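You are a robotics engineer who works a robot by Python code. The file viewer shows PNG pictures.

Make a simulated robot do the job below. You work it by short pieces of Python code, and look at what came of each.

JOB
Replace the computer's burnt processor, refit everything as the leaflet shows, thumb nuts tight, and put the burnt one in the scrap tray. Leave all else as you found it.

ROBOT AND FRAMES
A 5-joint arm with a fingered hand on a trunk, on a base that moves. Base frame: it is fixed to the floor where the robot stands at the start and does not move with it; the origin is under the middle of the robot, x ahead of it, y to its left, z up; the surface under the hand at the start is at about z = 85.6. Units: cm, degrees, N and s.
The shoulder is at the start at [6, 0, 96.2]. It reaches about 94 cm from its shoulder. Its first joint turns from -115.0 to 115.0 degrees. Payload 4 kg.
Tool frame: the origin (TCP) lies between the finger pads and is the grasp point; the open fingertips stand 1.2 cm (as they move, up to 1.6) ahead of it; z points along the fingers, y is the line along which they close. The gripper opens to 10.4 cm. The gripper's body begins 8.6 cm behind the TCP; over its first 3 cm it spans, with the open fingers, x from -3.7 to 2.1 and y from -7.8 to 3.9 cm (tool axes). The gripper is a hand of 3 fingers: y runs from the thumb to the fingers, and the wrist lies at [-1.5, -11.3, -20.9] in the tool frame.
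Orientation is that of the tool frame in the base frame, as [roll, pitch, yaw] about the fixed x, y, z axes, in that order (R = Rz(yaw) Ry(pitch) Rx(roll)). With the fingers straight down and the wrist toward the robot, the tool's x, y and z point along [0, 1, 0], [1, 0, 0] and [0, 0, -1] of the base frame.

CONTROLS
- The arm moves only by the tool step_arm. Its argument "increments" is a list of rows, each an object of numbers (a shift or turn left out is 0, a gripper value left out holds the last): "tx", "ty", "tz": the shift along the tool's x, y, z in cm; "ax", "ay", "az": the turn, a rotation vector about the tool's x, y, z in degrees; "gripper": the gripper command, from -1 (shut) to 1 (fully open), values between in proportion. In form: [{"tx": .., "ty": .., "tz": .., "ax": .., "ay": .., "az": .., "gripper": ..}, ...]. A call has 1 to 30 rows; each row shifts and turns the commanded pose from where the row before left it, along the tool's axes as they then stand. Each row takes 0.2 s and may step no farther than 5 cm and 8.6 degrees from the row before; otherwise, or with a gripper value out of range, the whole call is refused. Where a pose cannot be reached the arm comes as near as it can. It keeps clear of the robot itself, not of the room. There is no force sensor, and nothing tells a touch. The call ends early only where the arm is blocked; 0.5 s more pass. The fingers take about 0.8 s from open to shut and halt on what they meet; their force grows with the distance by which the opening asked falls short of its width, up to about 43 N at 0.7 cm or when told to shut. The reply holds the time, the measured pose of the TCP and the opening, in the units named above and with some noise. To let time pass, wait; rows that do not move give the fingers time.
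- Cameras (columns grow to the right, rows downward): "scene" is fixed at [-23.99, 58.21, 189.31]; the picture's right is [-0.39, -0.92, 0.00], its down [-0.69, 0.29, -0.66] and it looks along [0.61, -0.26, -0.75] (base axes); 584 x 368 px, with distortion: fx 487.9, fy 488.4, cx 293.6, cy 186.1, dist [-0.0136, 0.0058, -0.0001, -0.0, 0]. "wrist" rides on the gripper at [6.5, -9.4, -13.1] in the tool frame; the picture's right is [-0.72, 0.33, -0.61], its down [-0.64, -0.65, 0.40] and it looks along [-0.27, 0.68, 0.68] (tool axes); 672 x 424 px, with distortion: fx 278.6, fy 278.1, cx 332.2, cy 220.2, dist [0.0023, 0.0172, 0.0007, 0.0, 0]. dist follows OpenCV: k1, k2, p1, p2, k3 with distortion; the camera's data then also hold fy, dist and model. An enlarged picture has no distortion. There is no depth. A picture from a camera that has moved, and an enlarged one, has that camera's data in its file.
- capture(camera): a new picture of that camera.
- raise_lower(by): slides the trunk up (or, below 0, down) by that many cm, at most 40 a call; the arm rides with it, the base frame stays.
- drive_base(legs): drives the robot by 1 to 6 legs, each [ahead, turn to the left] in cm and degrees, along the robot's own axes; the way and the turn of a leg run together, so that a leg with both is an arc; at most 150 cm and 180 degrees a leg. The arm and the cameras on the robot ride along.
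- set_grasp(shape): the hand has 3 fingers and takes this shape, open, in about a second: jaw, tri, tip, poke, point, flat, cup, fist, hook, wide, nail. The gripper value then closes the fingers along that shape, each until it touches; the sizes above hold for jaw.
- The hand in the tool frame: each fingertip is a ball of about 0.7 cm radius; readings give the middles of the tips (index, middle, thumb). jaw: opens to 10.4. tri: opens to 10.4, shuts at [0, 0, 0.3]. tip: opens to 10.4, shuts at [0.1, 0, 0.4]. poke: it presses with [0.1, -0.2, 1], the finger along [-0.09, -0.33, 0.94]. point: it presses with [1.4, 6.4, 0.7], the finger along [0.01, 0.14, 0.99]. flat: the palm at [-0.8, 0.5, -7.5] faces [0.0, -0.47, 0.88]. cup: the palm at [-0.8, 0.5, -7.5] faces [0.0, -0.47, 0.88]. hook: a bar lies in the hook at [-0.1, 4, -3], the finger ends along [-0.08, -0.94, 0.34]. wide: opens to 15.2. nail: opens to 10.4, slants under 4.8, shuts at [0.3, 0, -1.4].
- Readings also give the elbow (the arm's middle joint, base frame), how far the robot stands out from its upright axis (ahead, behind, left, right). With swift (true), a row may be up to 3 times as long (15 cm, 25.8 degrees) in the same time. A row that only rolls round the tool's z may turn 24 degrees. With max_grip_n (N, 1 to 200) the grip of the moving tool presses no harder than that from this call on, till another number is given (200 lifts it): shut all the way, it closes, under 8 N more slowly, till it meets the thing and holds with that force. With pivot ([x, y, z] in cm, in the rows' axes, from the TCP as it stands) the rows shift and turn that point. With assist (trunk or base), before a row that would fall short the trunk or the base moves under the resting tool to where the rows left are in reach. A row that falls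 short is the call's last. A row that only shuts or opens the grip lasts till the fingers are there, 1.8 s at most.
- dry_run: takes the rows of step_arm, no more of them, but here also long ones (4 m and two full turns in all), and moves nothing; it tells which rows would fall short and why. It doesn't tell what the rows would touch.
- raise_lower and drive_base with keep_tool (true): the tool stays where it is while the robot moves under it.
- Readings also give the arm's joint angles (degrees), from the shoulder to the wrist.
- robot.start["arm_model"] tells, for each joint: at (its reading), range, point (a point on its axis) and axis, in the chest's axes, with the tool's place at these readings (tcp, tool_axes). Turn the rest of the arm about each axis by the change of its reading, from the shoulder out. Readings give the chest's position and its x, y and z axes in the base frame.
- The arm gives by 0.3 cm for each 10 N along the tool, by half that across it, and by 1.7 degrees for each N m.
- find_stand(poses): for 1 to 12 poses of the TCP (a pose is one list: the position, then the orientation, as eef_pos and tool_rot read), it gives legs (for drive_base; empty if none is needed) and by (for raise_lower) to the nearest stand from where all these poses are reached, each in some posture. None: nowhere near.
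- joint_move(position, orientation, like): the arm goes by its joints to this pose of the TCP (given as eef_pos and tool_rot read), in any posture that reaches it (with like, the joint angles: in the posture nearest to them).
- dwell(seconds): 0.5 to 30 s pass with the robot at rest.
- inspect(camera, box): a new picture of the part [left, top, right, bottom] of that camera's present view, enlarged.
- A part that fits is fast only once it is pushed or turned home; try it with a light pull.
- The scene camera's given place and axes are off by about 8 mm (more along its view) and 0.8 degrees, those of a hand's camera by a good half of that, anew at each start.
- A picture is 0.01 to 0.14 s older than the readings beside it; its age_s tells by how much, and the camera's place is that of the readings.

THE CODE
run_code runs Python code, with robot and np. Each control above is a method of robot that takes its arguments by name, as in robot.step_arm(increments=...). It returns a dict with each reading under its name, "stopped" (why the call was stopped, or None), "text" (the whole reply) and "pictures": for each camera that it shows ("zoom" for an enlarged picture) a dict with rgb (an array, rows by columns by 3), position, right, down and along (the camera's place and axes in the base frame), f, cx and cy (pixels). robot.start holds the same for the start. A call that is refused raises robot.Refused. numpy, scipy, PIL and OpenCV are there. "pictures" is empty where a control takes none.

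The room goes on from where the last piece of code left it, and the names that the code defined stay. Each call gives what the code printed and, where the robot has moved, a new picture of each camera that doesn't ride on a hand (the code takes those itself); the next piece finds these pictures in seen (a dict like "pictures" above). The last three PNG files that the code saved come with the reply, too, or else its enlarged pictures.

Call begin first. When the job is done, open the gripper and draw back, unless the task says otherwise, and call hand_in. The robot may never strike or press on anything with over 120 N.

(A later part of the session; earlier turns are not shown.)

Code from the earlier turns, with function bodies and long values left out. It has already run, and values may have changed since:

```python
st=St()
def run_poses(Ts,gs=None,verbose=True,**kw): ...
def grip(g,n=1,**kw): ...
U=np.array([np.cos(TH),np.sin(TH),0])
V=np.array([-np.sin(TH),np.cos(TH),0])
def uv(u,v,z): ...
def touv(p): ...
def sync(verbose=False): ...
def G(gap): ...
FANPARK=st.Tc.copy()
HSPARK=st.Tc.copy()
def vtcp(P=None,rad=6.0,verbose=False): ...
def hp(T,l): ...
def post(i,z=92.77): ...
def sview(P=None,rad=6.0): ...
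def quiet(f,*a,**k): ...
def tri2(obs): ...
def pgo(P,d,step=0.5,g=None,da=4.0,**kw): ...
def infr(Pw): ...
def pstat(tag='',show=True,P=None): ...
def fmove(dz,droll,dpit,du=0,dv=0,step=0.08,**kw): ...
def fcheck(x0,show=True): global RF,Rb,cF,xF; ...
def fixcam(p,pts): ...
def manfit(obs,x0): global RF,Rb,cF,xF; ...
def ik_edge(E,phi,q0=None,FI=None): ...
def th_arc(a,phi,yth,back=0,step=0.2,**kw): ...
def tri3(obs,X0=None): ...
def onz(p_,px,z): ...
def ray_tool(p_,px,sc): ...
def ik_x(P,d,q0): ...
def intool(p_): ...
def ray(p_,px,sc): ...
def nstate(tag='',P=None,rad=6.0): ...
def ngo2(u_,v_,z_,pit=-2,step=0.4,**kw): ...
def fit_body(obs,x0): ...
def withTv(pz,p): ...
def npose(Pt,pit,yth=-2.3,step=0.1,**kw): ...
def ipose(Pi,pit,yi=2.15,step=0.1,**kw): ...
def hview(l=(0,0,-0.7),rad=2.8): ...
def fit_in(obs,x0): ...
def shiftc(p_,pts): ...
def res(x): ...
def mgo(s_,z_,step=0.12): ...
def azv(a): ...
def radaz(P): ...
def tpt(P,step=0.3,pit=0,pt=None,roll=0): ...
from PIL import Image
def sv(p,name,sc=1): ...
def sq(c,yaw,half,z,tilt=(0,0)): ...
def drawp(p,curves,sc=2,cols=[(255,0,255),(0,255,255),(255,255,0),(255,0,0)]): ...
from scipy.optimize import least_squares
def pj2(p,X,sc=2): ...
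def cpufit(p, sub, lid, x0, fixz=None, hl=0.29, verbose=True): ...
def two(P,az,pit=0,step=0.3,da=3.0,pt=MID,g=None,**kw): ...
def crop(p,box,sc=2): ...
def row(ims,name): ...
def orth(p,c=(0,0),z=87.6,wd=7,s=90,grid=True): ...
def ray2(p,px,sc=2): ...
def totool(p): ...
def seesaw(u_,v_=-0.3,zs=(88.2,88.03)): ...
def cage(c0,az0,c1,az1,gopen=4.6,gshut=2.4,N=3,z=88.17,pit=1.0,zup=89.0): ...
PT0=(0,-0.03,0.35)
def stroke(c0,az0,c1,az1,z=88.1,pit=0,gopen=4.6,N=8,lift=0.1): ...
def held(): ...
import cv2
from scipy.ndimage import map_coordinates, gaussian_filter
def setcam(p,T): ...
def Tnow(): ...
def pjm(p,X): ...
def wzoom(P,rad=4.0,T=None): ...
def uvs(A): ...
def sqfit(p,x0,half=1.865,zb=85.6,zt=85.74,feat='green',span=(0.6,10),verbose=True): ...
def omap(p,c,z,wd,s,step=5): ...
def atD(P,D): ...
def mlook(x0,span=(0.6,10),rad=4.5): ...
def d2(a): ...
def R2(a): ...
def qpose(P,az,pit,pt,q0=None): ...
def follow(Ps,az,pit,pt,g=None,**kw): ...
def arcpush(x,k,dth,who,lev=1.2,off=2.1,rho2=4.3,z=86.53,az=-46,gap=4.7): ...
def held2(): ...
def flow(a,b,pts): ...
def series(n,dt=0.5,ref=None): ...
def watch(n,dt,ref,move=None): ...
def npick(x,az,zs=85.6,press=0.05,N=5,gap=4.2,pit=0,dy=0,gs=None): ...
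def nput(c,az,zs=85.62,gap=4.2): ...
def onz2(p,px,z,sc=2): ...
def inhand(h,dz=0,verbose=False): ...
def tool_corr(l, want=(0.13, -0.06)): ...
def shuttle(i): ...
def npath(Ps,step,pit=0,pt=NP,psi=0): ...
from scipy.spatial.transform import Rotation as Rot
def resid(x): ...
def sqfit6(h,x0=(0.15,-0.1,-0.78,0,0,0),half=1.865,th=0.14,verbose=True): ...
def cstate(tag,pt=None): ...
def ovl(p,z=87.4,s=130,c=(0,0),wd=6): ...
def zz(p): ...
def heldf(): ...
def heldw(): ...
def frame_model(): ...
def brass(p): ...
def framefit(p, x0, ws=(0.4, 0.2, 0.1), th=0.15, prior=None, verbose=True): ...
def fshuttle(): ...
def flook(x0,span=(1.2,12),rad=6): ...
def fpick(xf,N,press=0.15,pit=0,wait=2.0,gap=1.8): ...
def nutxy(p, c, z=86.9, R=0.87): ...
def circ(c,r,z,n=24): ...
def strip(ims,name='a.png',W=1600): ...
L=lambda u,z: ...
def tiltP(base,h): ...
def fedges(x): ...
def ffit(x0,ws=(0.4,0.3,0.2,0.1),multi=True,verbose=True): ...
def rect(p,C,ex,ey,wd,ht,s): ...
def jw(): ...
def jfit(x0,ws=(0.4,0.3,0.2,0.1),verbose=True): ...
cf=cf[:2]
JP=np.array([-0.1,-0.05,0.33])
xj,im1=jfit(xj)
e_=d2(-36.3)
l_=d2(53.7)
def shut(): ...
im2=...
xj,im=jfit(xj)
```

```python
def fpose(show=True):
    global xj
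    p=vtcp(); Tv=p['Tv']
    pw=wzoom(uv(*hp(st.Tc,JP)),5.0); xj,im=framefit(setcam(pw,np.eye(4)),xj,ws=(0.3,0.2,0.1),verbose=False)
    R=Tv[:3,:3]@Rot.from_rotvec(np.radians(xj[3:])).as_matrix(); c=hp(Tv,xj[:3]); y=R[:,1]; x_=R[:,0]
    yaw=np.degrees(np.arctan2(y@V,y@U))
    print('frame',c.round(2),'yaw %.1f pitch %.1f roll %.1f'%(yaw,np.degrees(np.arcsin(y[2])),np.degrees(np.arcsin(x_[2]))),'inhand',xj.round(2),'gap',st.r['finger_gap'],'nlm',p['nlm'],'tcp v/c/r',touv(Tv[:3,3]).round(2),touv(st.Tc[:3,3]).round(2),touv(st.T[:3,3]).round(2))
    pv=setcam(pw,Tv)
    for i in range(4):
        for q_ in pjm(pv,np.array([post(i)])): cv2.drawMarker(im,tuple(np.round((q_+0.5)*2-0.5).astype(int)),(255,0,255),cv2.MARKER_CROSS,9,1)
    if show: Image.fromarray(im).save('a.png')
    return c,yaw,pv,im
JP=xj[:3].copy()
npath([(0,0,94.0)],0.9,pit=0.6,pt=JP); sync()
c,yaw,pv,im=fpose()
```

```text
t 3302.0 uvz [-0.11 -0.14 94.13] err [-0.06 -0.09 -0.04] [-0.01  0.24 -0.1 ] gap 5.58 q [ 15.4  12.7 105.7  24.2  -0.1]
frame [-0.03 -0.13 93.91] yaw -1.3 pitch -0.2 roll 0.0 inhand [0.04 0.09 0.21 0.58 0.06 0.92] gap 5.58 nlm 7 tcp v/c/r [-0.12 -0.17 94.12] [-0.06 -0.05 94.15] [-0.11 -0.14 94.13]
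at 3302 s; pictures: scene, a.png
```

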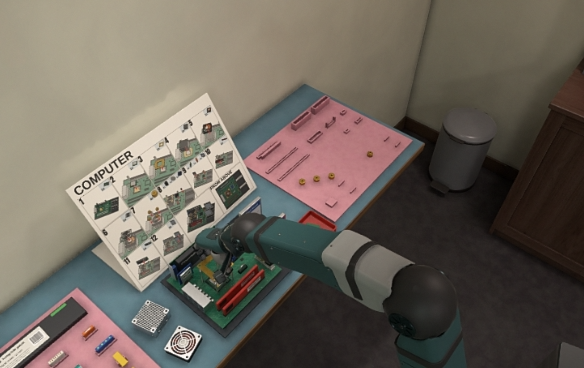

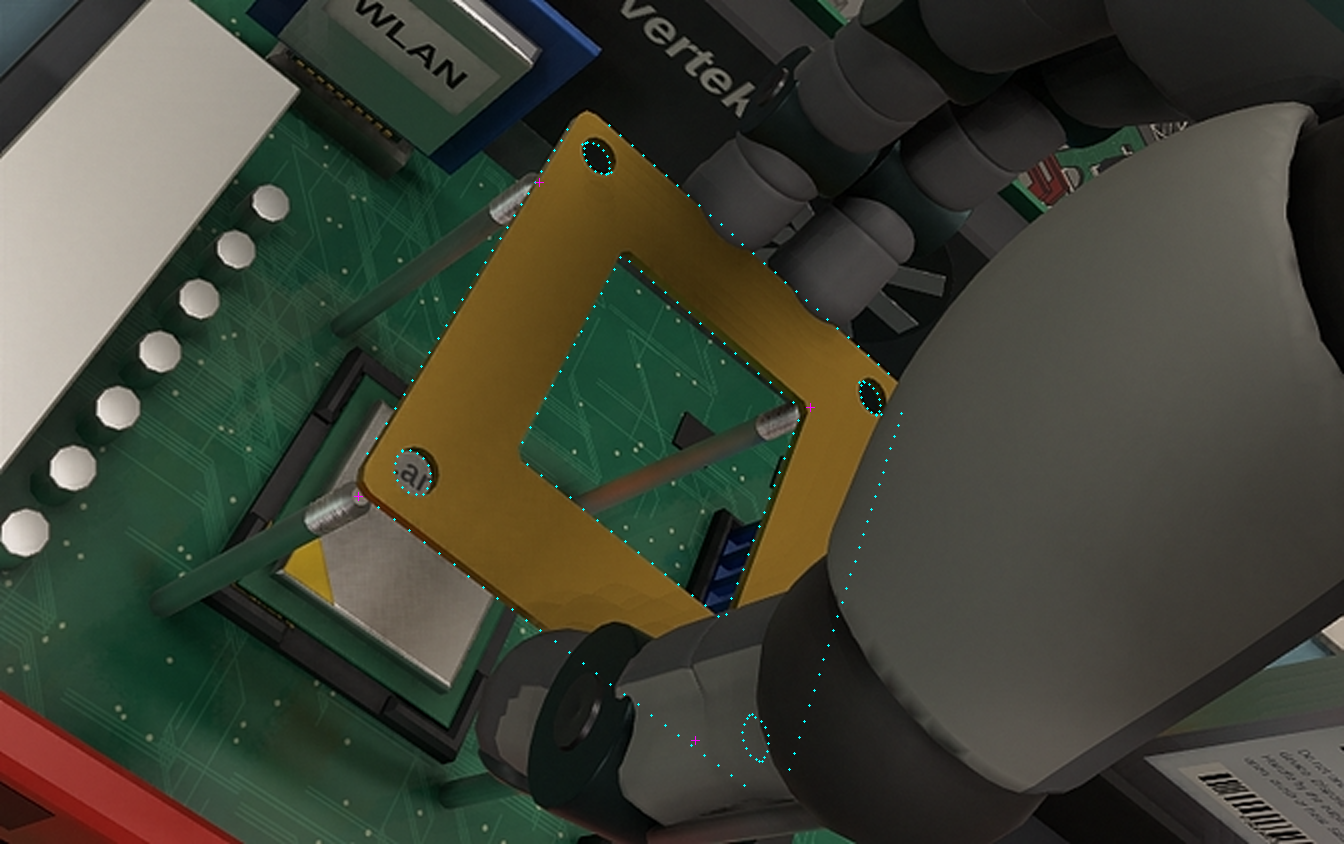

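```python
AZ=0.9; JP=xj[:3].copy()
tg=np.array([0.0,0.04,93.2])
two(tg,AZ,pit=0.6,step=0.25,da=1.0,pt=JP); sync()
c,yaw,pv,im=fpose()
```

```text
t 3303.0 uvz [-0.06  0.   93.37] err [ 0.02 -0.   -0.04] [ 0.33  0.1  -0.26] gap 5.58 q [ 15.2  13.1 106.5  23.   -1.2]
frame [-0.15 -0.02 93.19] yaw -0.3 pitch -0.4 roll -0.6 inhand [0.07 0.04 0.14 0.9  0.14 0.87] gap 5.58 nlm 7 tcp v/c/r [-0.19 -0.08 93.33] [-0.09 -0.01 93.41] [-0.06  0.   93.37]
at 3303 s; pictures: scene, a.png
```

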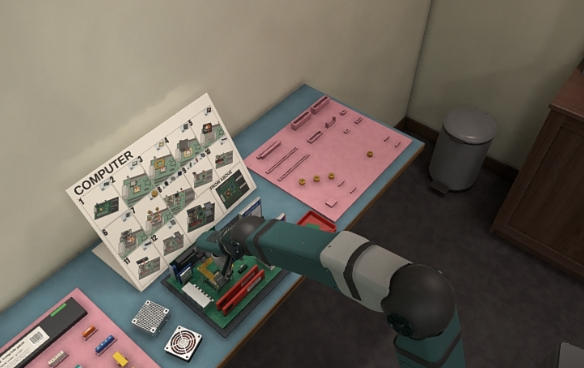

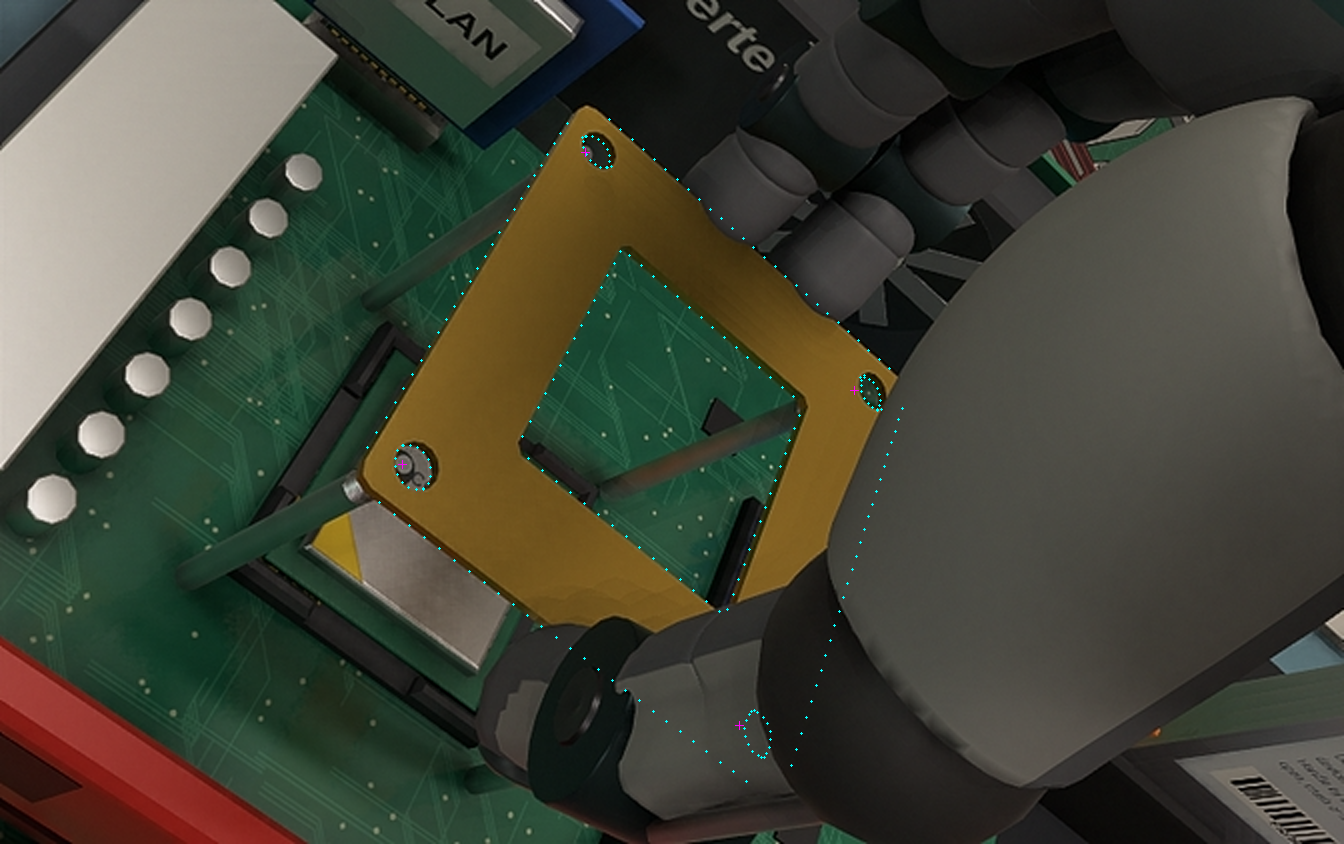

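```python
JP=xj[:3].copy(); cc=hp(st.Tc,JP); print(cc)
tg=np.array([cc[0]+0.11,cc[1]+0.01])
run_poses(follow([(*tg,93.15),(*tg,92.95),(*tg,92.75),(*tg,92.55)],AZ+0.2,0.8,JP)); sync()
c,yaw,pv,im=fpose()
```

```text
[-0.05  0.06 93.28]
t 3304.1 uvz [ 0.06  0.02 92.63] err [ 0.04  0.02 -0.06] [-0.12  0.1   0.04] gap 5.58 q [ 15.2  13.9 106.8  21.6  -1.7]
frame [ 0.09  0.02 92.43] yaw -0.1 pitch 0.2 roll -4.2 inhand [ 0.05  0.06  0.18  0.66 -3.13  1.21] gap 5.58 nlm 7 tcp v/c/r [ 0.03 -0.03 92.62] [ 0.03 -0.01 92.68] [ 0.06  0.02 92.63]
at 3304 s; pictures: scene, a.png
```

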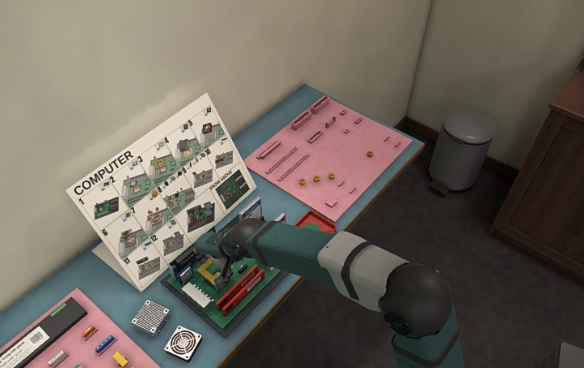

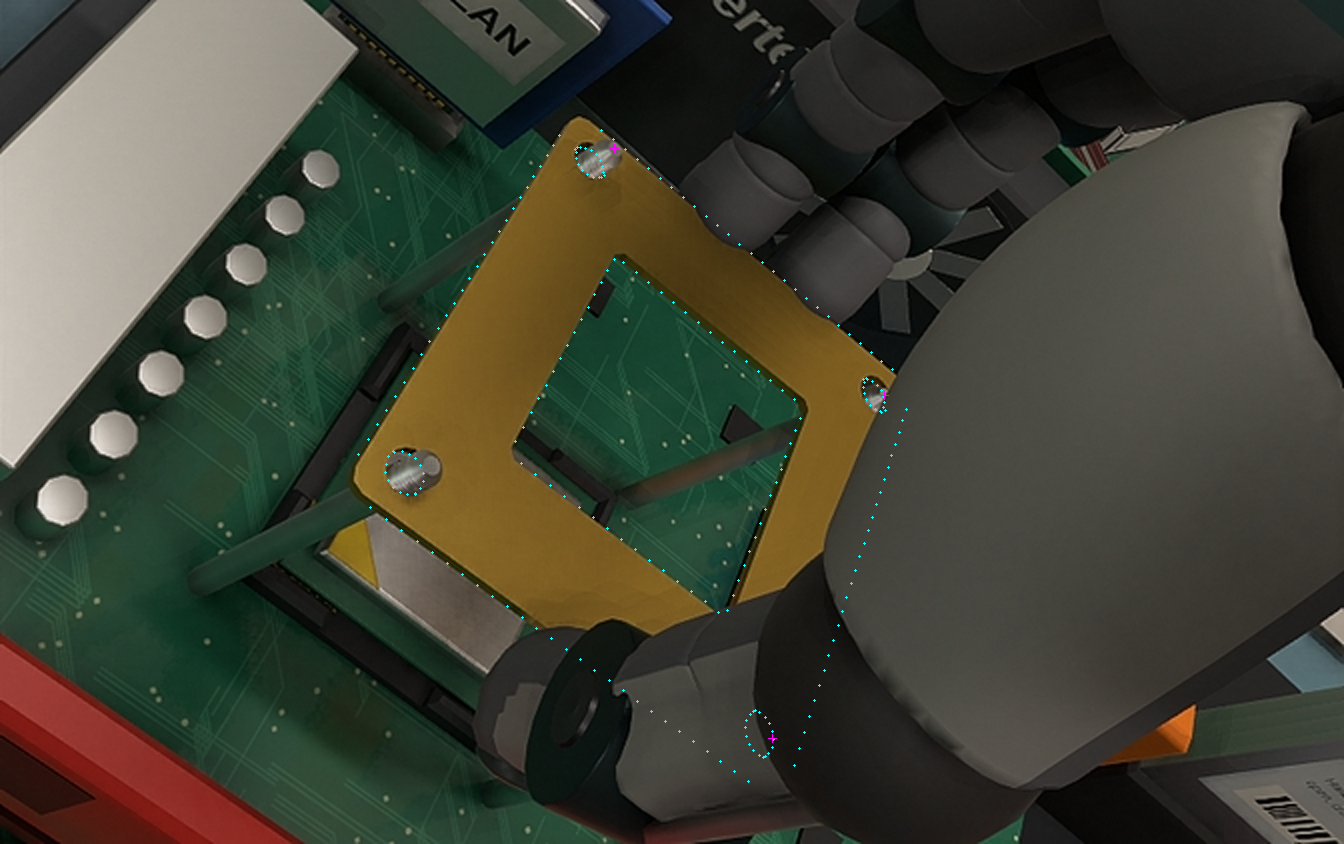

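```python
cc=hp(st.Tc,JP); print(cc)
tg=np.array([cc[0]-0.06,cc[1]-0.02])
run_poses(follow([(*tg,z) for z in np.linspace(92.3,91.2,4)],AZ+0.2,0.8,JP)); sync()
c,yaw,pv,im=fpose()
```

```text
[ 0.07  0.05 92.55]
t 3305.2 uvz [-0.1  -0.03 91.39] err [-0.07  0.    0.05] [-0.09  0.1   0.04] gap 5.58 q [ 15.2  14.5 108.2  19.5  -1.8]
frame [-0.06 -0.02 91.14] yaw 0.0 pitch -0.4 roll -1.0 inhand [0.06 0.06 0.16 1.14 0.12 1.14] gap 5.58 nlm 7 tcp v/c/r [-0.12 -0.07 91.31] [-0.03 -0.01 91.32] [-0.1  -0.03 91.39]
at 3305 s; pictures: scene, a.png
```

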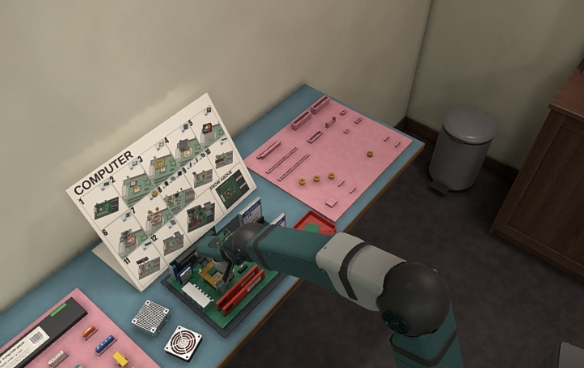

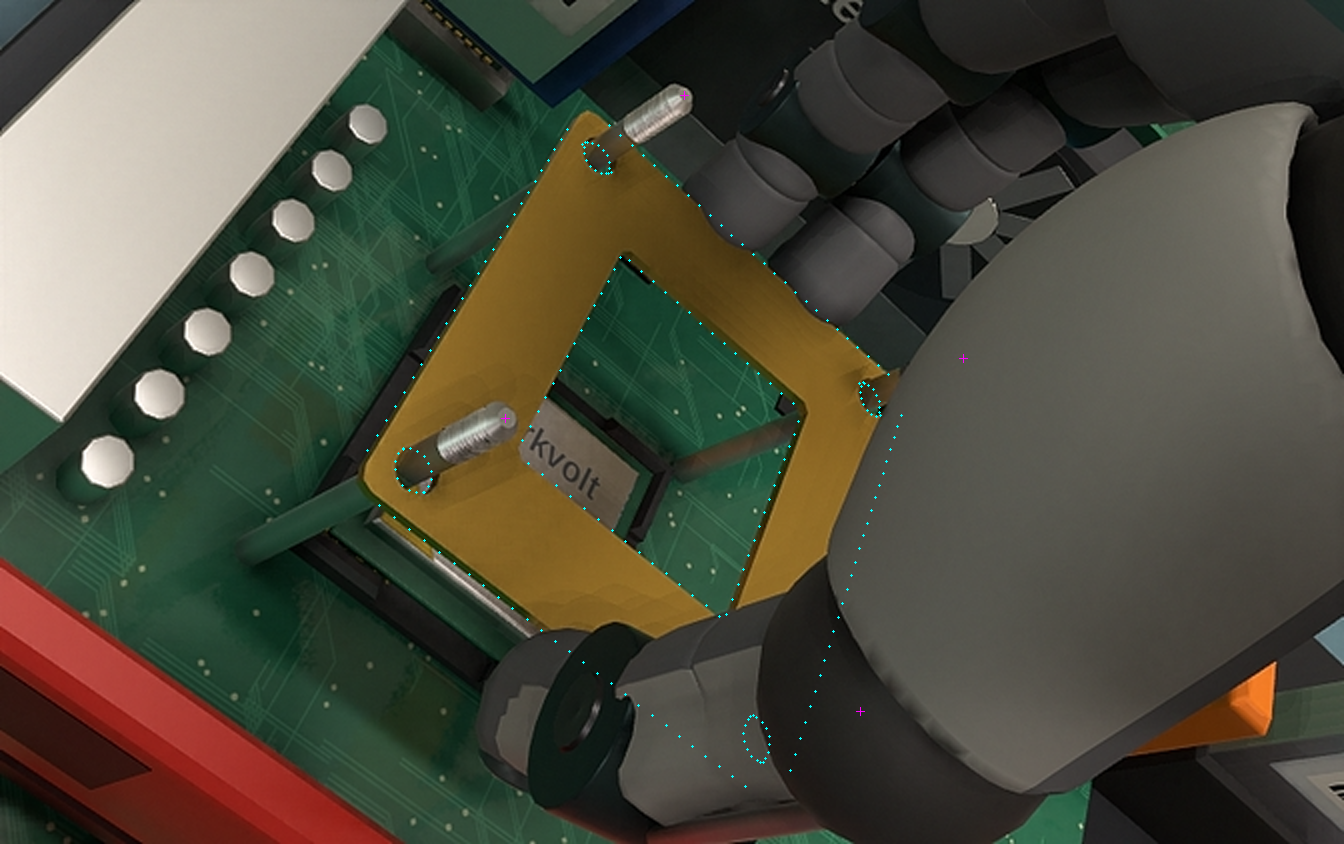

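```python
cc=hp(st.Tc,JP); tg=np.array([cc[0]+0.03,cc[1]])
run_poses(follow([(*tg,z) for z in np.linspace(90.9,89.7,4)],AZ+0.2,0.8,JP)); sync()
c,yaw,pv,im0=fpose(False)
if abs(c[0])<0.2 and abs(xj[3])<4 and abs(xj[4])<6:
    cc=hp(st.Tc,JP); tg=cc[:2]-0.5*c[:2]
    run_poses(follow([(*tg,z) for z in np.linspace(89.5,88.95,3)],AZ+0.2,0.8,JP)); sync()
    c,yaw,pv,im=fpose()
s=sview(uv(-3,0,89.5),5); sv(s,'b.png',2)
```

```text
t 3306.5 uvz [-0.   -0.1  89.85] err [-0.   -0.09  0.01] [-0.1   0.1   0.04] gap 5.58 q [ 15.2  15.9 109.   17.4  -1.8]
frame [ 0.07 -0.03 89.63] yaw 0.4 pitch 0.1 roll -1.4 inhand [ 0.03  0.1   0.23  0.69 -0.28  0.79] gap 5.58 nlm 7 tcp v/c/r [-0.03 -0.06 89.86] [-0.01 -0.02 89.84] [-0.   -0.1  89.85]
t 3307.4 uvz [-0.15  0.01 89.09] err [-0.1   0.02  0.  ] [0.09 0.1  0.04] gap 5.58 q [ 15.1  16.3 109.7  16.2  -1.7]
frame [ 0.01  0.03 88.87] yaw 0.3 pitch -0.0 roll -1.6 inhand [ 0.01  0.13  0.27  0.72 -0.44  0.89] gap 5.58 nlm 7 tcp v/c/r [-0.12  0.02 89.14] [-0.05  0.   89.08] [-0.15  0.01 89.09]
at 3307 s; pictures: scene, a.png, b.png
```

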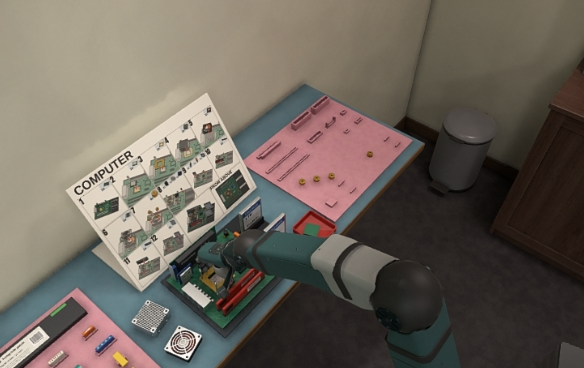

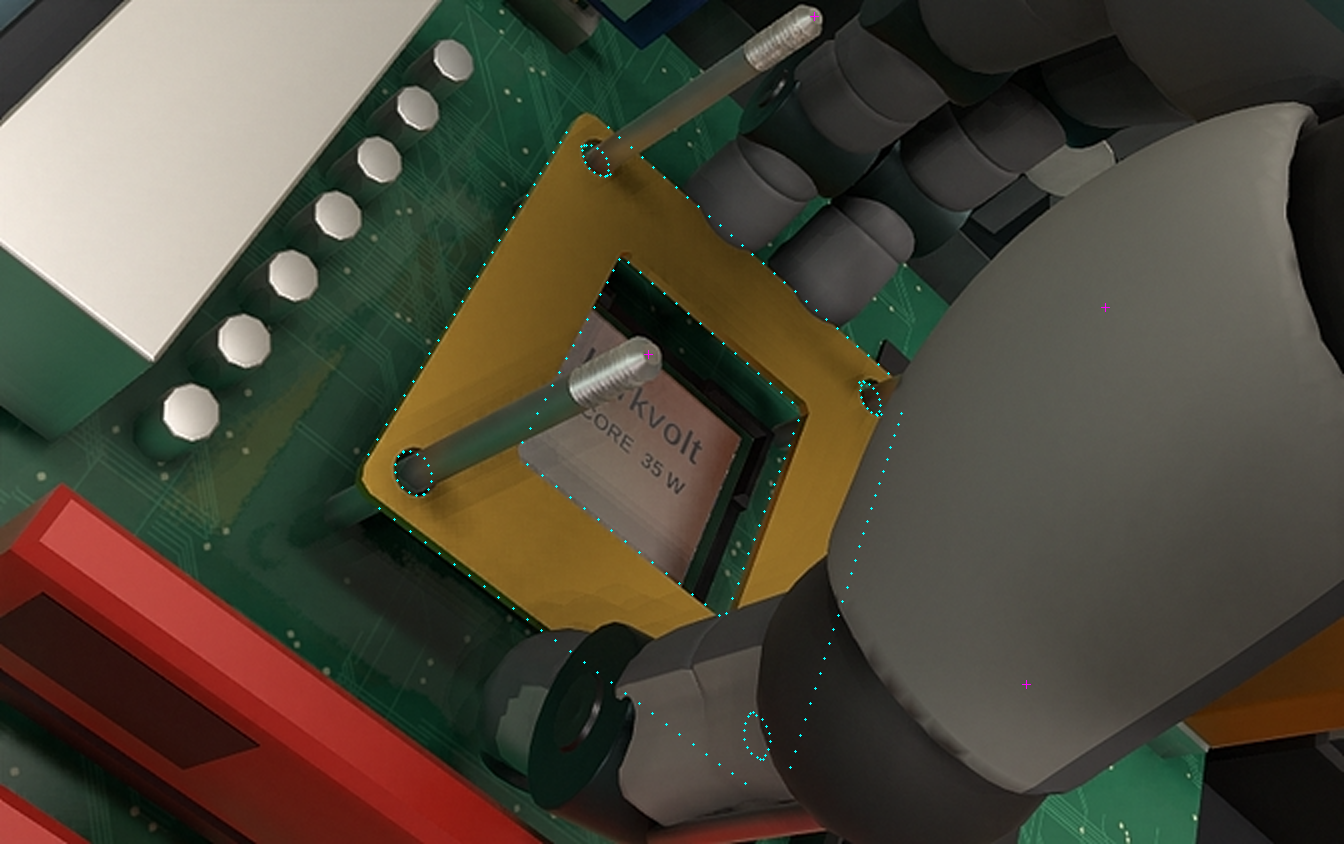

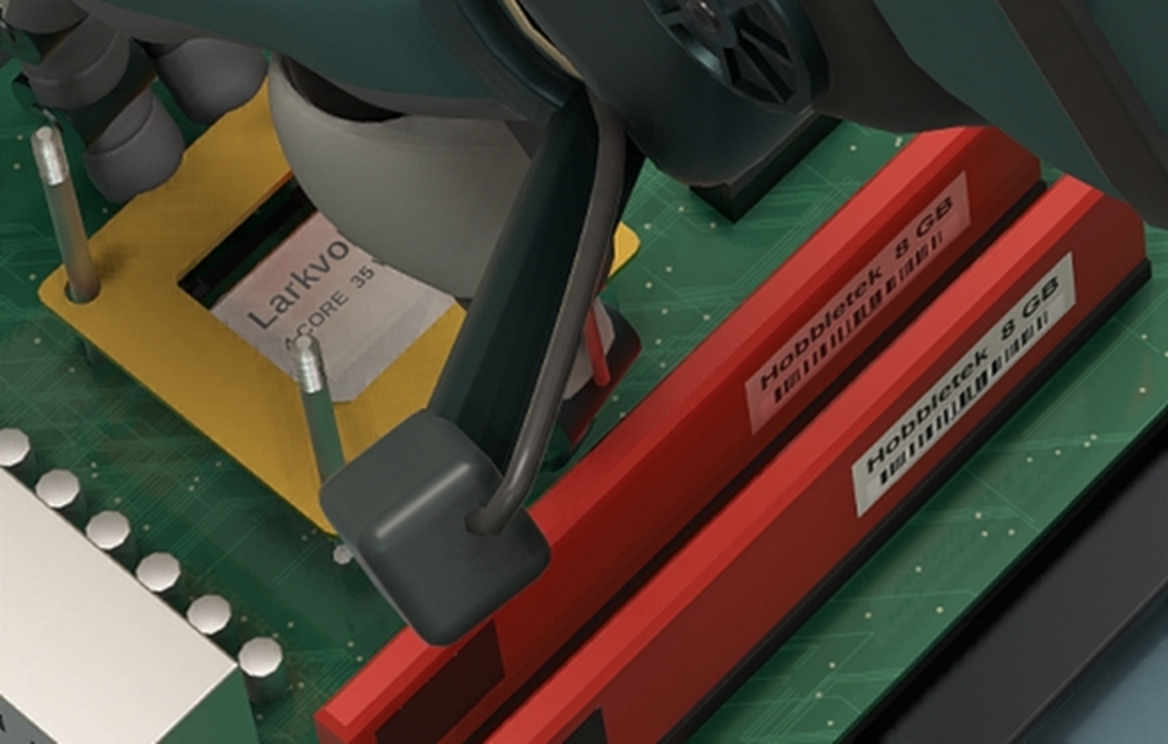

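```python
cc=hp(st.Tc,JP); tg=cc[:2]
run_poses(follow([(*tg,z) for z in np.linspace(88.8,88.55,2)],AZ+0.2,0.8,JP))
grip(G(6.4),3); print(st.r['fingertips']); sync()
xj=np.array([0.0,0.1,1.1,0.7,1.2,0.9]); c,yaw,pv,im0=fpose()
```

```text
t 3308.3 uvz [-0.1   0.16 88.64] err [-0.05  0.15 -0.05] [0.08 0.1  0.04] gap 5.58 q [ 15.1  16.7 110.1  15.5  -1.6]
t 3310.0 uvz [ 0.11  0.08 88.61] err [ 0.16  0.08 -0.08] [0.08 0.   0.14] gap 6.22 q [ 15.   16.8 109.7  15.7  -1.7]
[[0.63, 4.0, 0.39], [-1.04, 3.94, 0.34], [0.0, -3.68, 0.2]]
frame [ 0.08 -0.01 87.62] yaw 0.4 pitch -0.5 roll -0.1 inhand [-0.05  0.03  1.08  1.23  1.05  0.87] gap 6.22 nlm 7 tcp v/c/r [ 0.03  0.06 88.7 ] [-0.08 -0.01 88.65] [ 0.11  0.08 88.61]
at 3310 s; pictures: scene, a.png
```

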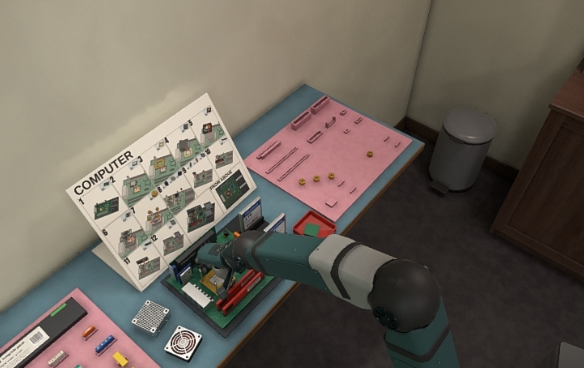

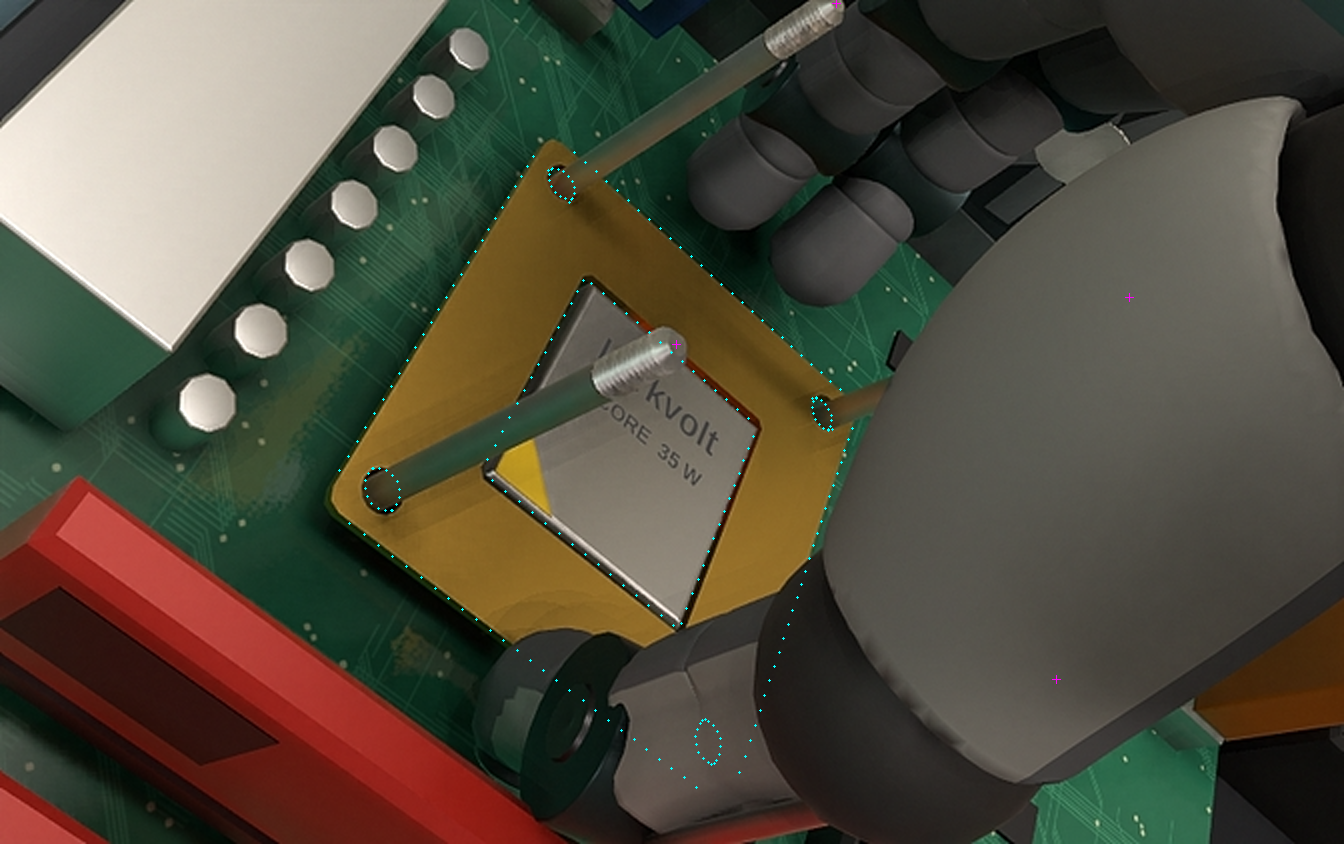

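```python
cc=hp(st.Tc,JP)
run_poses(follow([(cc[0]+0.2,cc[1]+0.05,z) for z in (88.9,89.5,90.5,92,93.5,95)],AZ,0.5,JP)); sync()
npath([(0,0.0,96)],1.0,pt=PT0); sync()
p=vtcp(); pw=setcam(wzoom(uv(0,0,87.6),5.5),p['Tv'])
xs=sqfit(pw,[0,0,0],half=3.0,zb=87.45,zt=87.6,feat='y',span=(0.2,2))
Image.fromarray(drawp(pw,[sq((0,0),0,3.0,87.6)],sc=2)).save('a.png')
s=sview(uv(0,16,86),9); sv(s,'b.png',2)
print(FANPARK,HSPARK)
```

```text
t 3311.6 uvz [-0.    0.14 95.28] err [-0.12  0.1   0.14] [-0.01 -0.    0.14] gap 6.23 q [ 15.   12.1 104.6  25.8  -1.5]
t 3312.5 uvz [ 0.03 -0.05 96.52] err [ 0.   -0.05  0.17] [0.   0.24 0.07] gap 6.23 q [ 15.3  11.7 102.9  28.4   0. ]
sq [0.01 0.04 0.68] score 0.36
[[-0.69  0.72  0.   26.43]
 [ 0.72  0.69  0.   61.94]
 [-0.    0.   -1.   85.95]
 [ 0.    0.    0.    1.  ]] [[-0.67  0.74  0.   34.88]
 [ 0.74  0.67  0.   67.38]
 [ 0.    0.   -1.   87.3 ]
 [ 0.    0.    0.    1.  ]]
at 3312 s; pictures: scene, a.png, b.png
```

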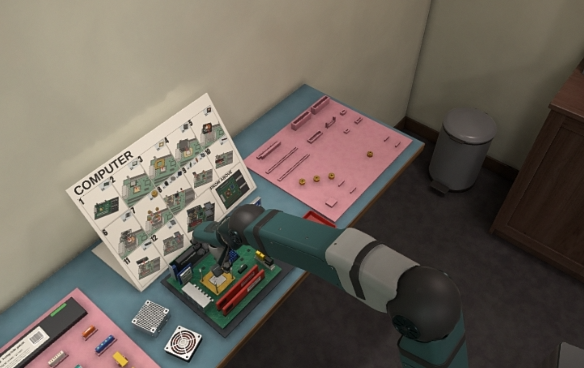

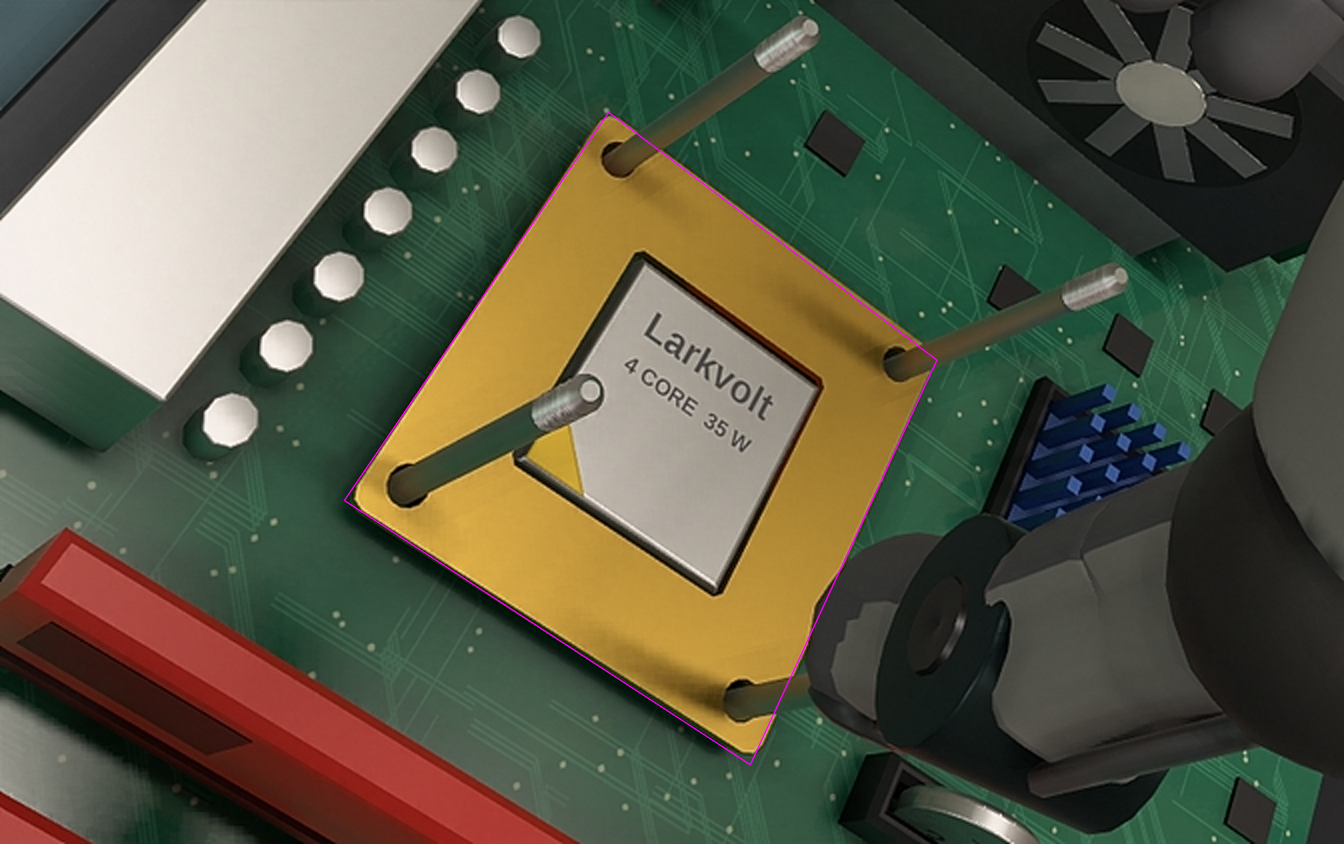

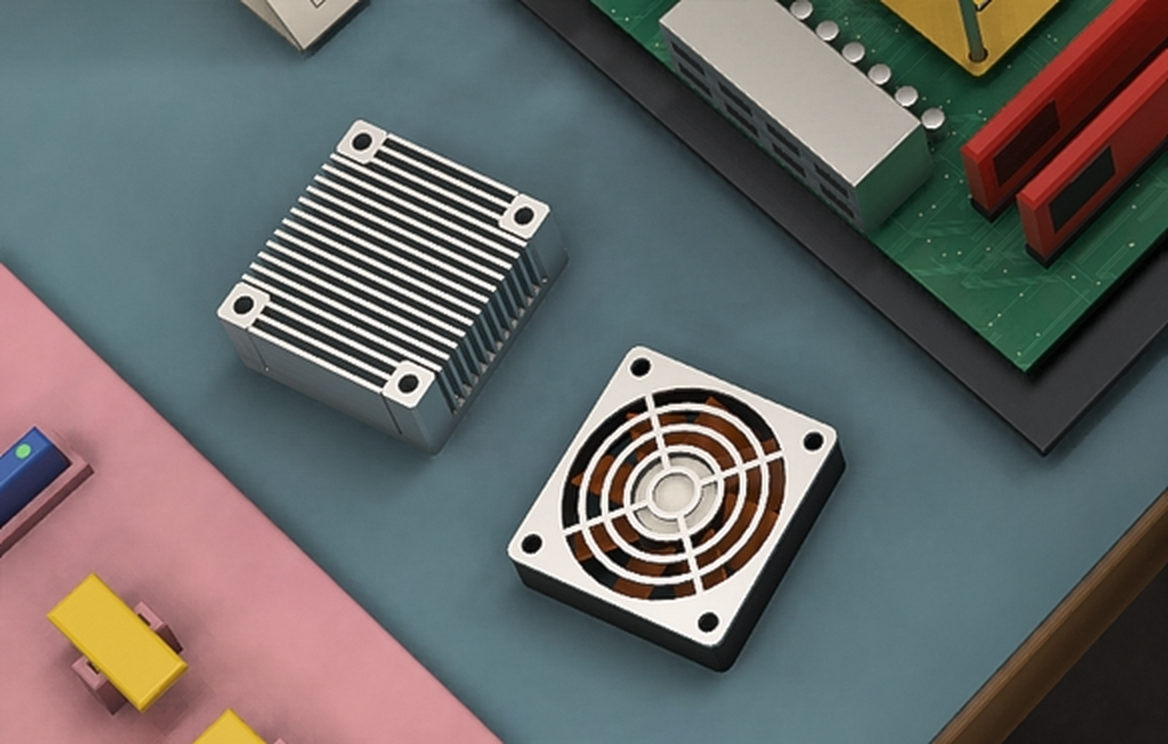

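```python
hs=touv(HSPARK[:3,3]); print(hs, np.degrees(np.arctan2(HSPARK[:3,1]@V,HSPARK[:3,1]@U)), radaz(tuple(hs[:2])))
O0=np.zeros(3)
npath([(0,0,98),(hs[0],hs[1],97)],2.5,pt=O0); grip(G(7.6),2,max_grip_n=8); sync()
npath([(hs[0],hs[1],91)],1.5,pt=O0); sync()
pw=wzoom(uv(hs[0],hs[1],87.5),6); 
im=orth(pw,c=(hs[0],hs[1]),z=87.85,wd=8,s=90); strip([pw,im])
```

```text
[ 5.  16.5 87.3] 14.925199611700139 14.823892971237147
t 3314.6 uvz [ 5.07 16.2  97.07] err [ 0.07 -0.3   0.07] [-0.23  0.06  0.  ] gap 6.23 q [ 0.3 23.9 84.8 34.3 -0.3]
t 3315.5 uvz [ 5.22 16.32 97.08] err [ 0.22 -0.18  0.08] [-0.1  -0.01  0.01] gap 7.24 q [ 0.2 23.8 84.9 34.3 -0.2]
t 3317.0 uvz [ 5.1  16.26 91.01] err [ 0.1  -0.24  0.01] [-0.1  -0.01  0.01] gap 7.24 q [ 0.2 26.8 90.5 25.8 -0.2]
at 3317 s; pictures: scene, a.png
```

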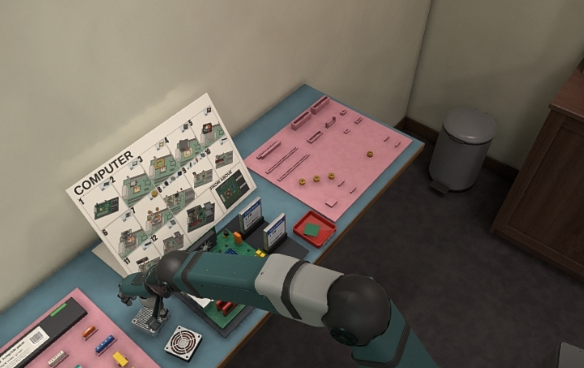

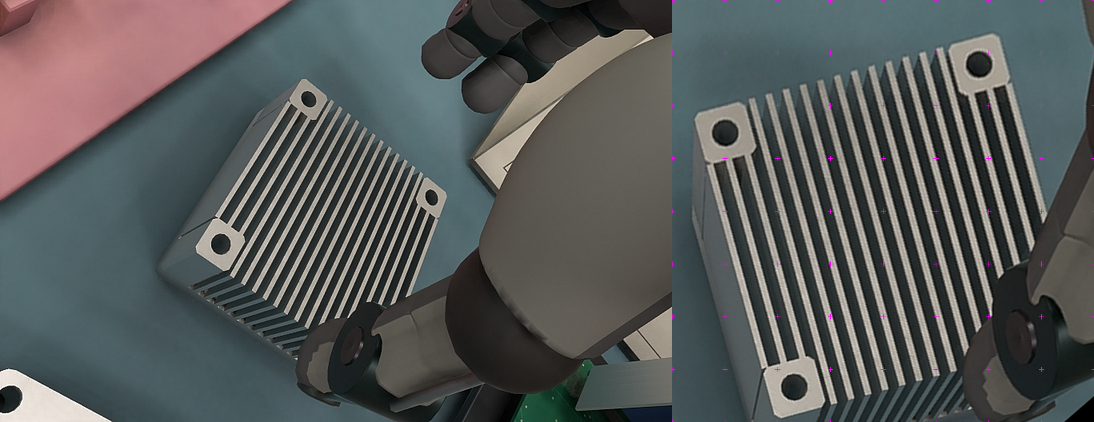

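```python
HL=np.array([[2.5,-2.5,0],[2.5,2.5,0],[-2.5,2.5,0],[-2.5,-2.5,0]])  # part axes like the tool's: x left, y far, z down
def holefit(pw,x0,use=(0,1,2),tilt=1.0,rh=0.3,search=0.6,verbose=True,zp=None):
    x=np.array(x0,float); g=pw['rgb'].astype(np.float32).mean(2); s=50
    for it,se in enumerate((search,0.2)):
        R=Rot.from_rotvec(np.radians(x[3:])).as_matrix(); Q=[]
        for i in use:
            n=int((se+0.55)*s); jj,ii=np.mgrid[-n:n+1,-n:n+1]
            Xl=HL[i]+np.stack([ii/s,jj/s,0*ii],-1).reshape(-1,3); px=pjm(pw,x[:3]+Xl@R.T)
            A=map_coordinates(g,[px[:,1],px[:,0]],order=1,mode='nearest').reshape(2*n+1,2*n+1).astype(np.float32)
            k=int(0.5*s); rr=np.hypot(*(np.mgrid[-k:k+1,-k:k+1]))/s
            K=np.zeros_like(rr,np.float32); i_=(rr<rh)&(rr>rh-0.12); o_=(rr>rh)&(rr<rh+0.12); K[i_]=-1/i_.sum(); K[o_]=1/o_.sum()
            S=cv2.filter2D(A,-1,K); S[np.hypot(ii,jj)>se*s]=-1e9; j,i2=np.unravel_index(S.argmax(),S.shape)
            W_=np.clip(S-0.85*S.max(),0,None)*(np.hypot(ii-ii[j,i2],jj-jj[j,i2])<6); o=np.array([(W_*ii).sum(),(W_*jj).sum(),0])/W_.sum()/s
            Q.append(pjm(pw,x[:3]+R@(HL[i]+o))[0])
        Q=np.array(Q)
        def res(y):
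            R=Rot.from_rotvec(np.radians(y[3:])).as_matrix()
            r=np.r_[(pjm(pw,y[:3]+HL[list(use)]@R.T)-Q).ravel()/0.4,(y[3:5]-np.array(x0)[3:5])/tilt]
            return r if zp is None else np.r_[r,(y[2]-zp[0])/zp[1]]
        so=least_squares(res,x); x=so.x
    if verbose: print('holes',x.round(2),'res',np.abs(so.fun).max().round(1),'gap',st.r['finger_gap'])
    return x
def partim(pw,x,h=2.65,rh=0.3):
    R=Rot.from_rotvec(np.radians(x[3:])).as_matrix(); f=lambda A:x[:3]+np.array(A,float)@R.T
    a=np.linspace(0,2*np.pi,25); S=[(3,-3),(3,3),(-3,3),(-3,-3),(3,-3)]
    cs=[f([(u,v,0) for u,v in S]),f([(u,v,h) for u,v in S])]+[f(H+rh*np.c_[np.cos(a),np.sin(a),0*a]) for H in HL]
    return drawp(pw,cs,sc=2,cols=[(255,0,255),(255,255,0)]+[(0,255,255)]*4)
pt_=setcam(pw,np.eye(4)); xh=holefit(pt_,[0.2,0,3.15,0,0,0],tilt=0.3)
Image.fromarray(partim(pt_,xh)).save('a.png'); hc=hp(Tnow(),xh[:3]); print(hc)
```

```text
holes [ 0.12 -0.28  3.18 -0.04  0.09 -0.38] res 0.3 gap 7.24
[ 4.75 16.42 87.81]
at 3317 s; pictures: a.png
```

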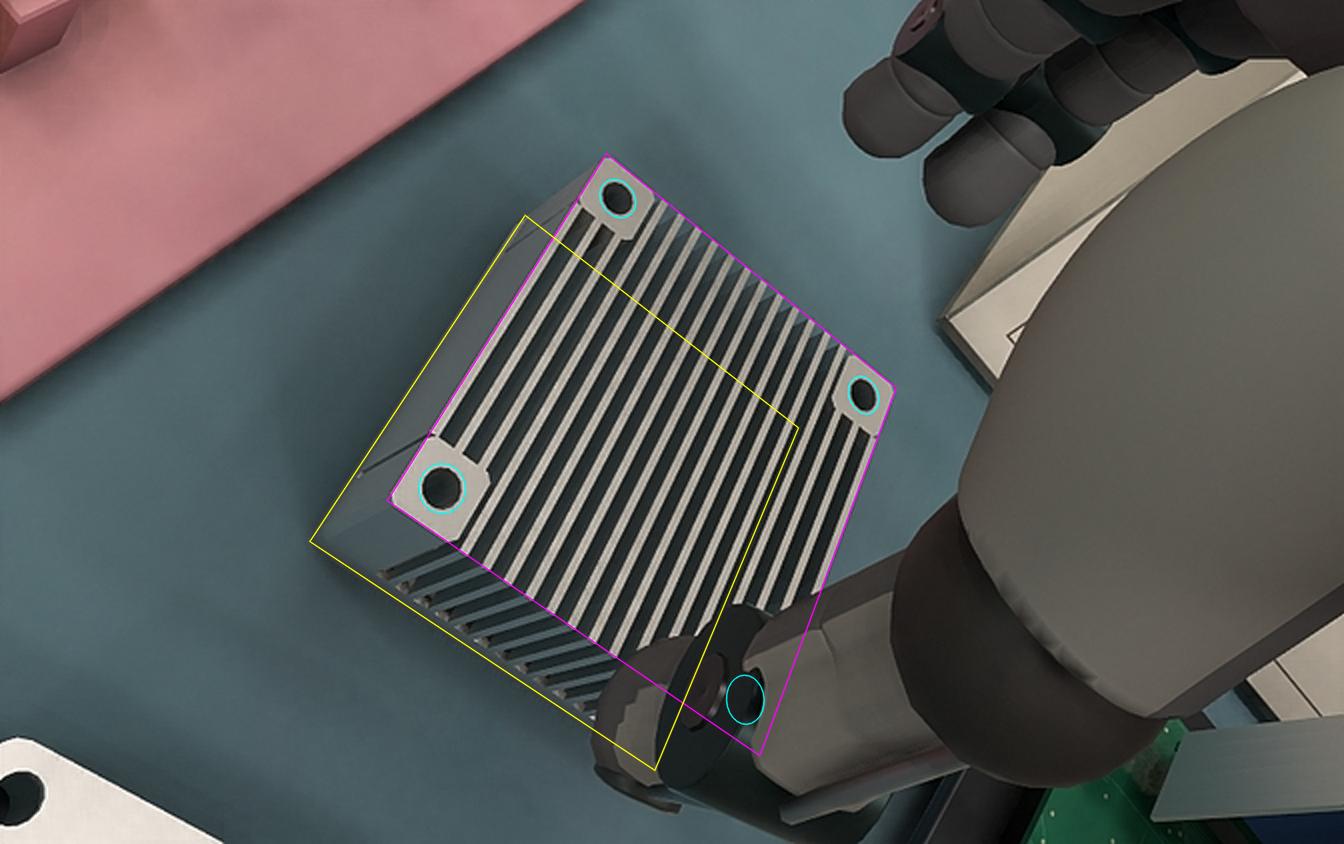

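```python
HP=np.array([-0.05,-0.03,-0.5])
def hw(P=None,rad=5.2): return setcam(wzoom(uv(*hp(st.Tc,(0,0,0.5))),rad),np.eye(4))
npath([(hc[0],hc[1],89.6)],0.8,pt=HP); sync()
xh=holefit(hw(),[-0.05,0,1.3,0,0,-0.4],tilt=0.3)
cc=hp(st.Tc,(xh[0],xh[1],xh[2])); print(cc)
npath([(cc[0],cc[1],87.82)],0.45,pt=HP)
xh=holefit(hw(),[*HP,0,0,-0.4],tilt=0.3)
grip(G(6.5),2,max_grip_n=8); grip(G(5.3),3); print(st.r['fingertips'])
xh=holefit(hw(),xh,tilt=1)
npath([(cc[0],cc[1],89.3)],0.3,pt=HP); pw=hw(); xh=holefit(pw,xh,tilt=1)
Image.fromarray(partim(pw,xh)).save('a.png')
```

```text
t 3317.9 uvz [ 4.91 16.48 89.07] err [ 0.14 -0.   -0.03] [-0.08 -0.11 -0.02] gap 7.24 q [ 0.1 27.7 92.5 22.7 -0.1]
holes [-0.01 -0.05  1.16 -0.06  0.1  -0.32] res 0.3 gap 7.24
[ 4.71 16.45 87.95]
t 3319.1 uvz [ 4.95 16.49 87.29] err [ 0.22 -0.01 -0.03] [ 0.02 -0.08 -0.06] gap 7.24 q [ 0.  29.1 93.3 20.6  0. ]
holes [-0.39  0.75  0.65 -3.62  2.09 -3.8 ] res 14.3 gap 7.24
t 3320.1 uvz [ 4.96 16.48 87.3 ] err [ 0.23 -0.02 -0.02] [ 0.02 -0.08 -0.06] gap 6.35 q [ 0.  29.1 93.3 20.6  0. ]
t 3321.3 uvz [ 4.96 16.48 87.33] err [ 0.23 -0.02  0.01] [ 0.02 -0.08 -0.06] gap 5.56 q [ 0.  29.1 93.3 20.7  0. ]
[[0.53, 3.48, 0.37], [-1.11, 3.62, 0.37], [-0.02, -3.51, 0.32]]
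holes [ -0.57   1.31   1.29 -10.22   5.16  -4.42] res 6.6 gap 5.56
t 3322.7 uvz [ 4.78 16.55 88.79] err [ 0.05  0.05 -0.01] [ 0.02 -0.08 -0.06] gap 5.54 q [-0.1 27.9 92.6 22.5  0. ]
holes [ -0.6    1.36   1.43 -11.84   4.8   -4.93] res 1.6 gap 5.54
at 3323 s; pictures: scene, a.png
```

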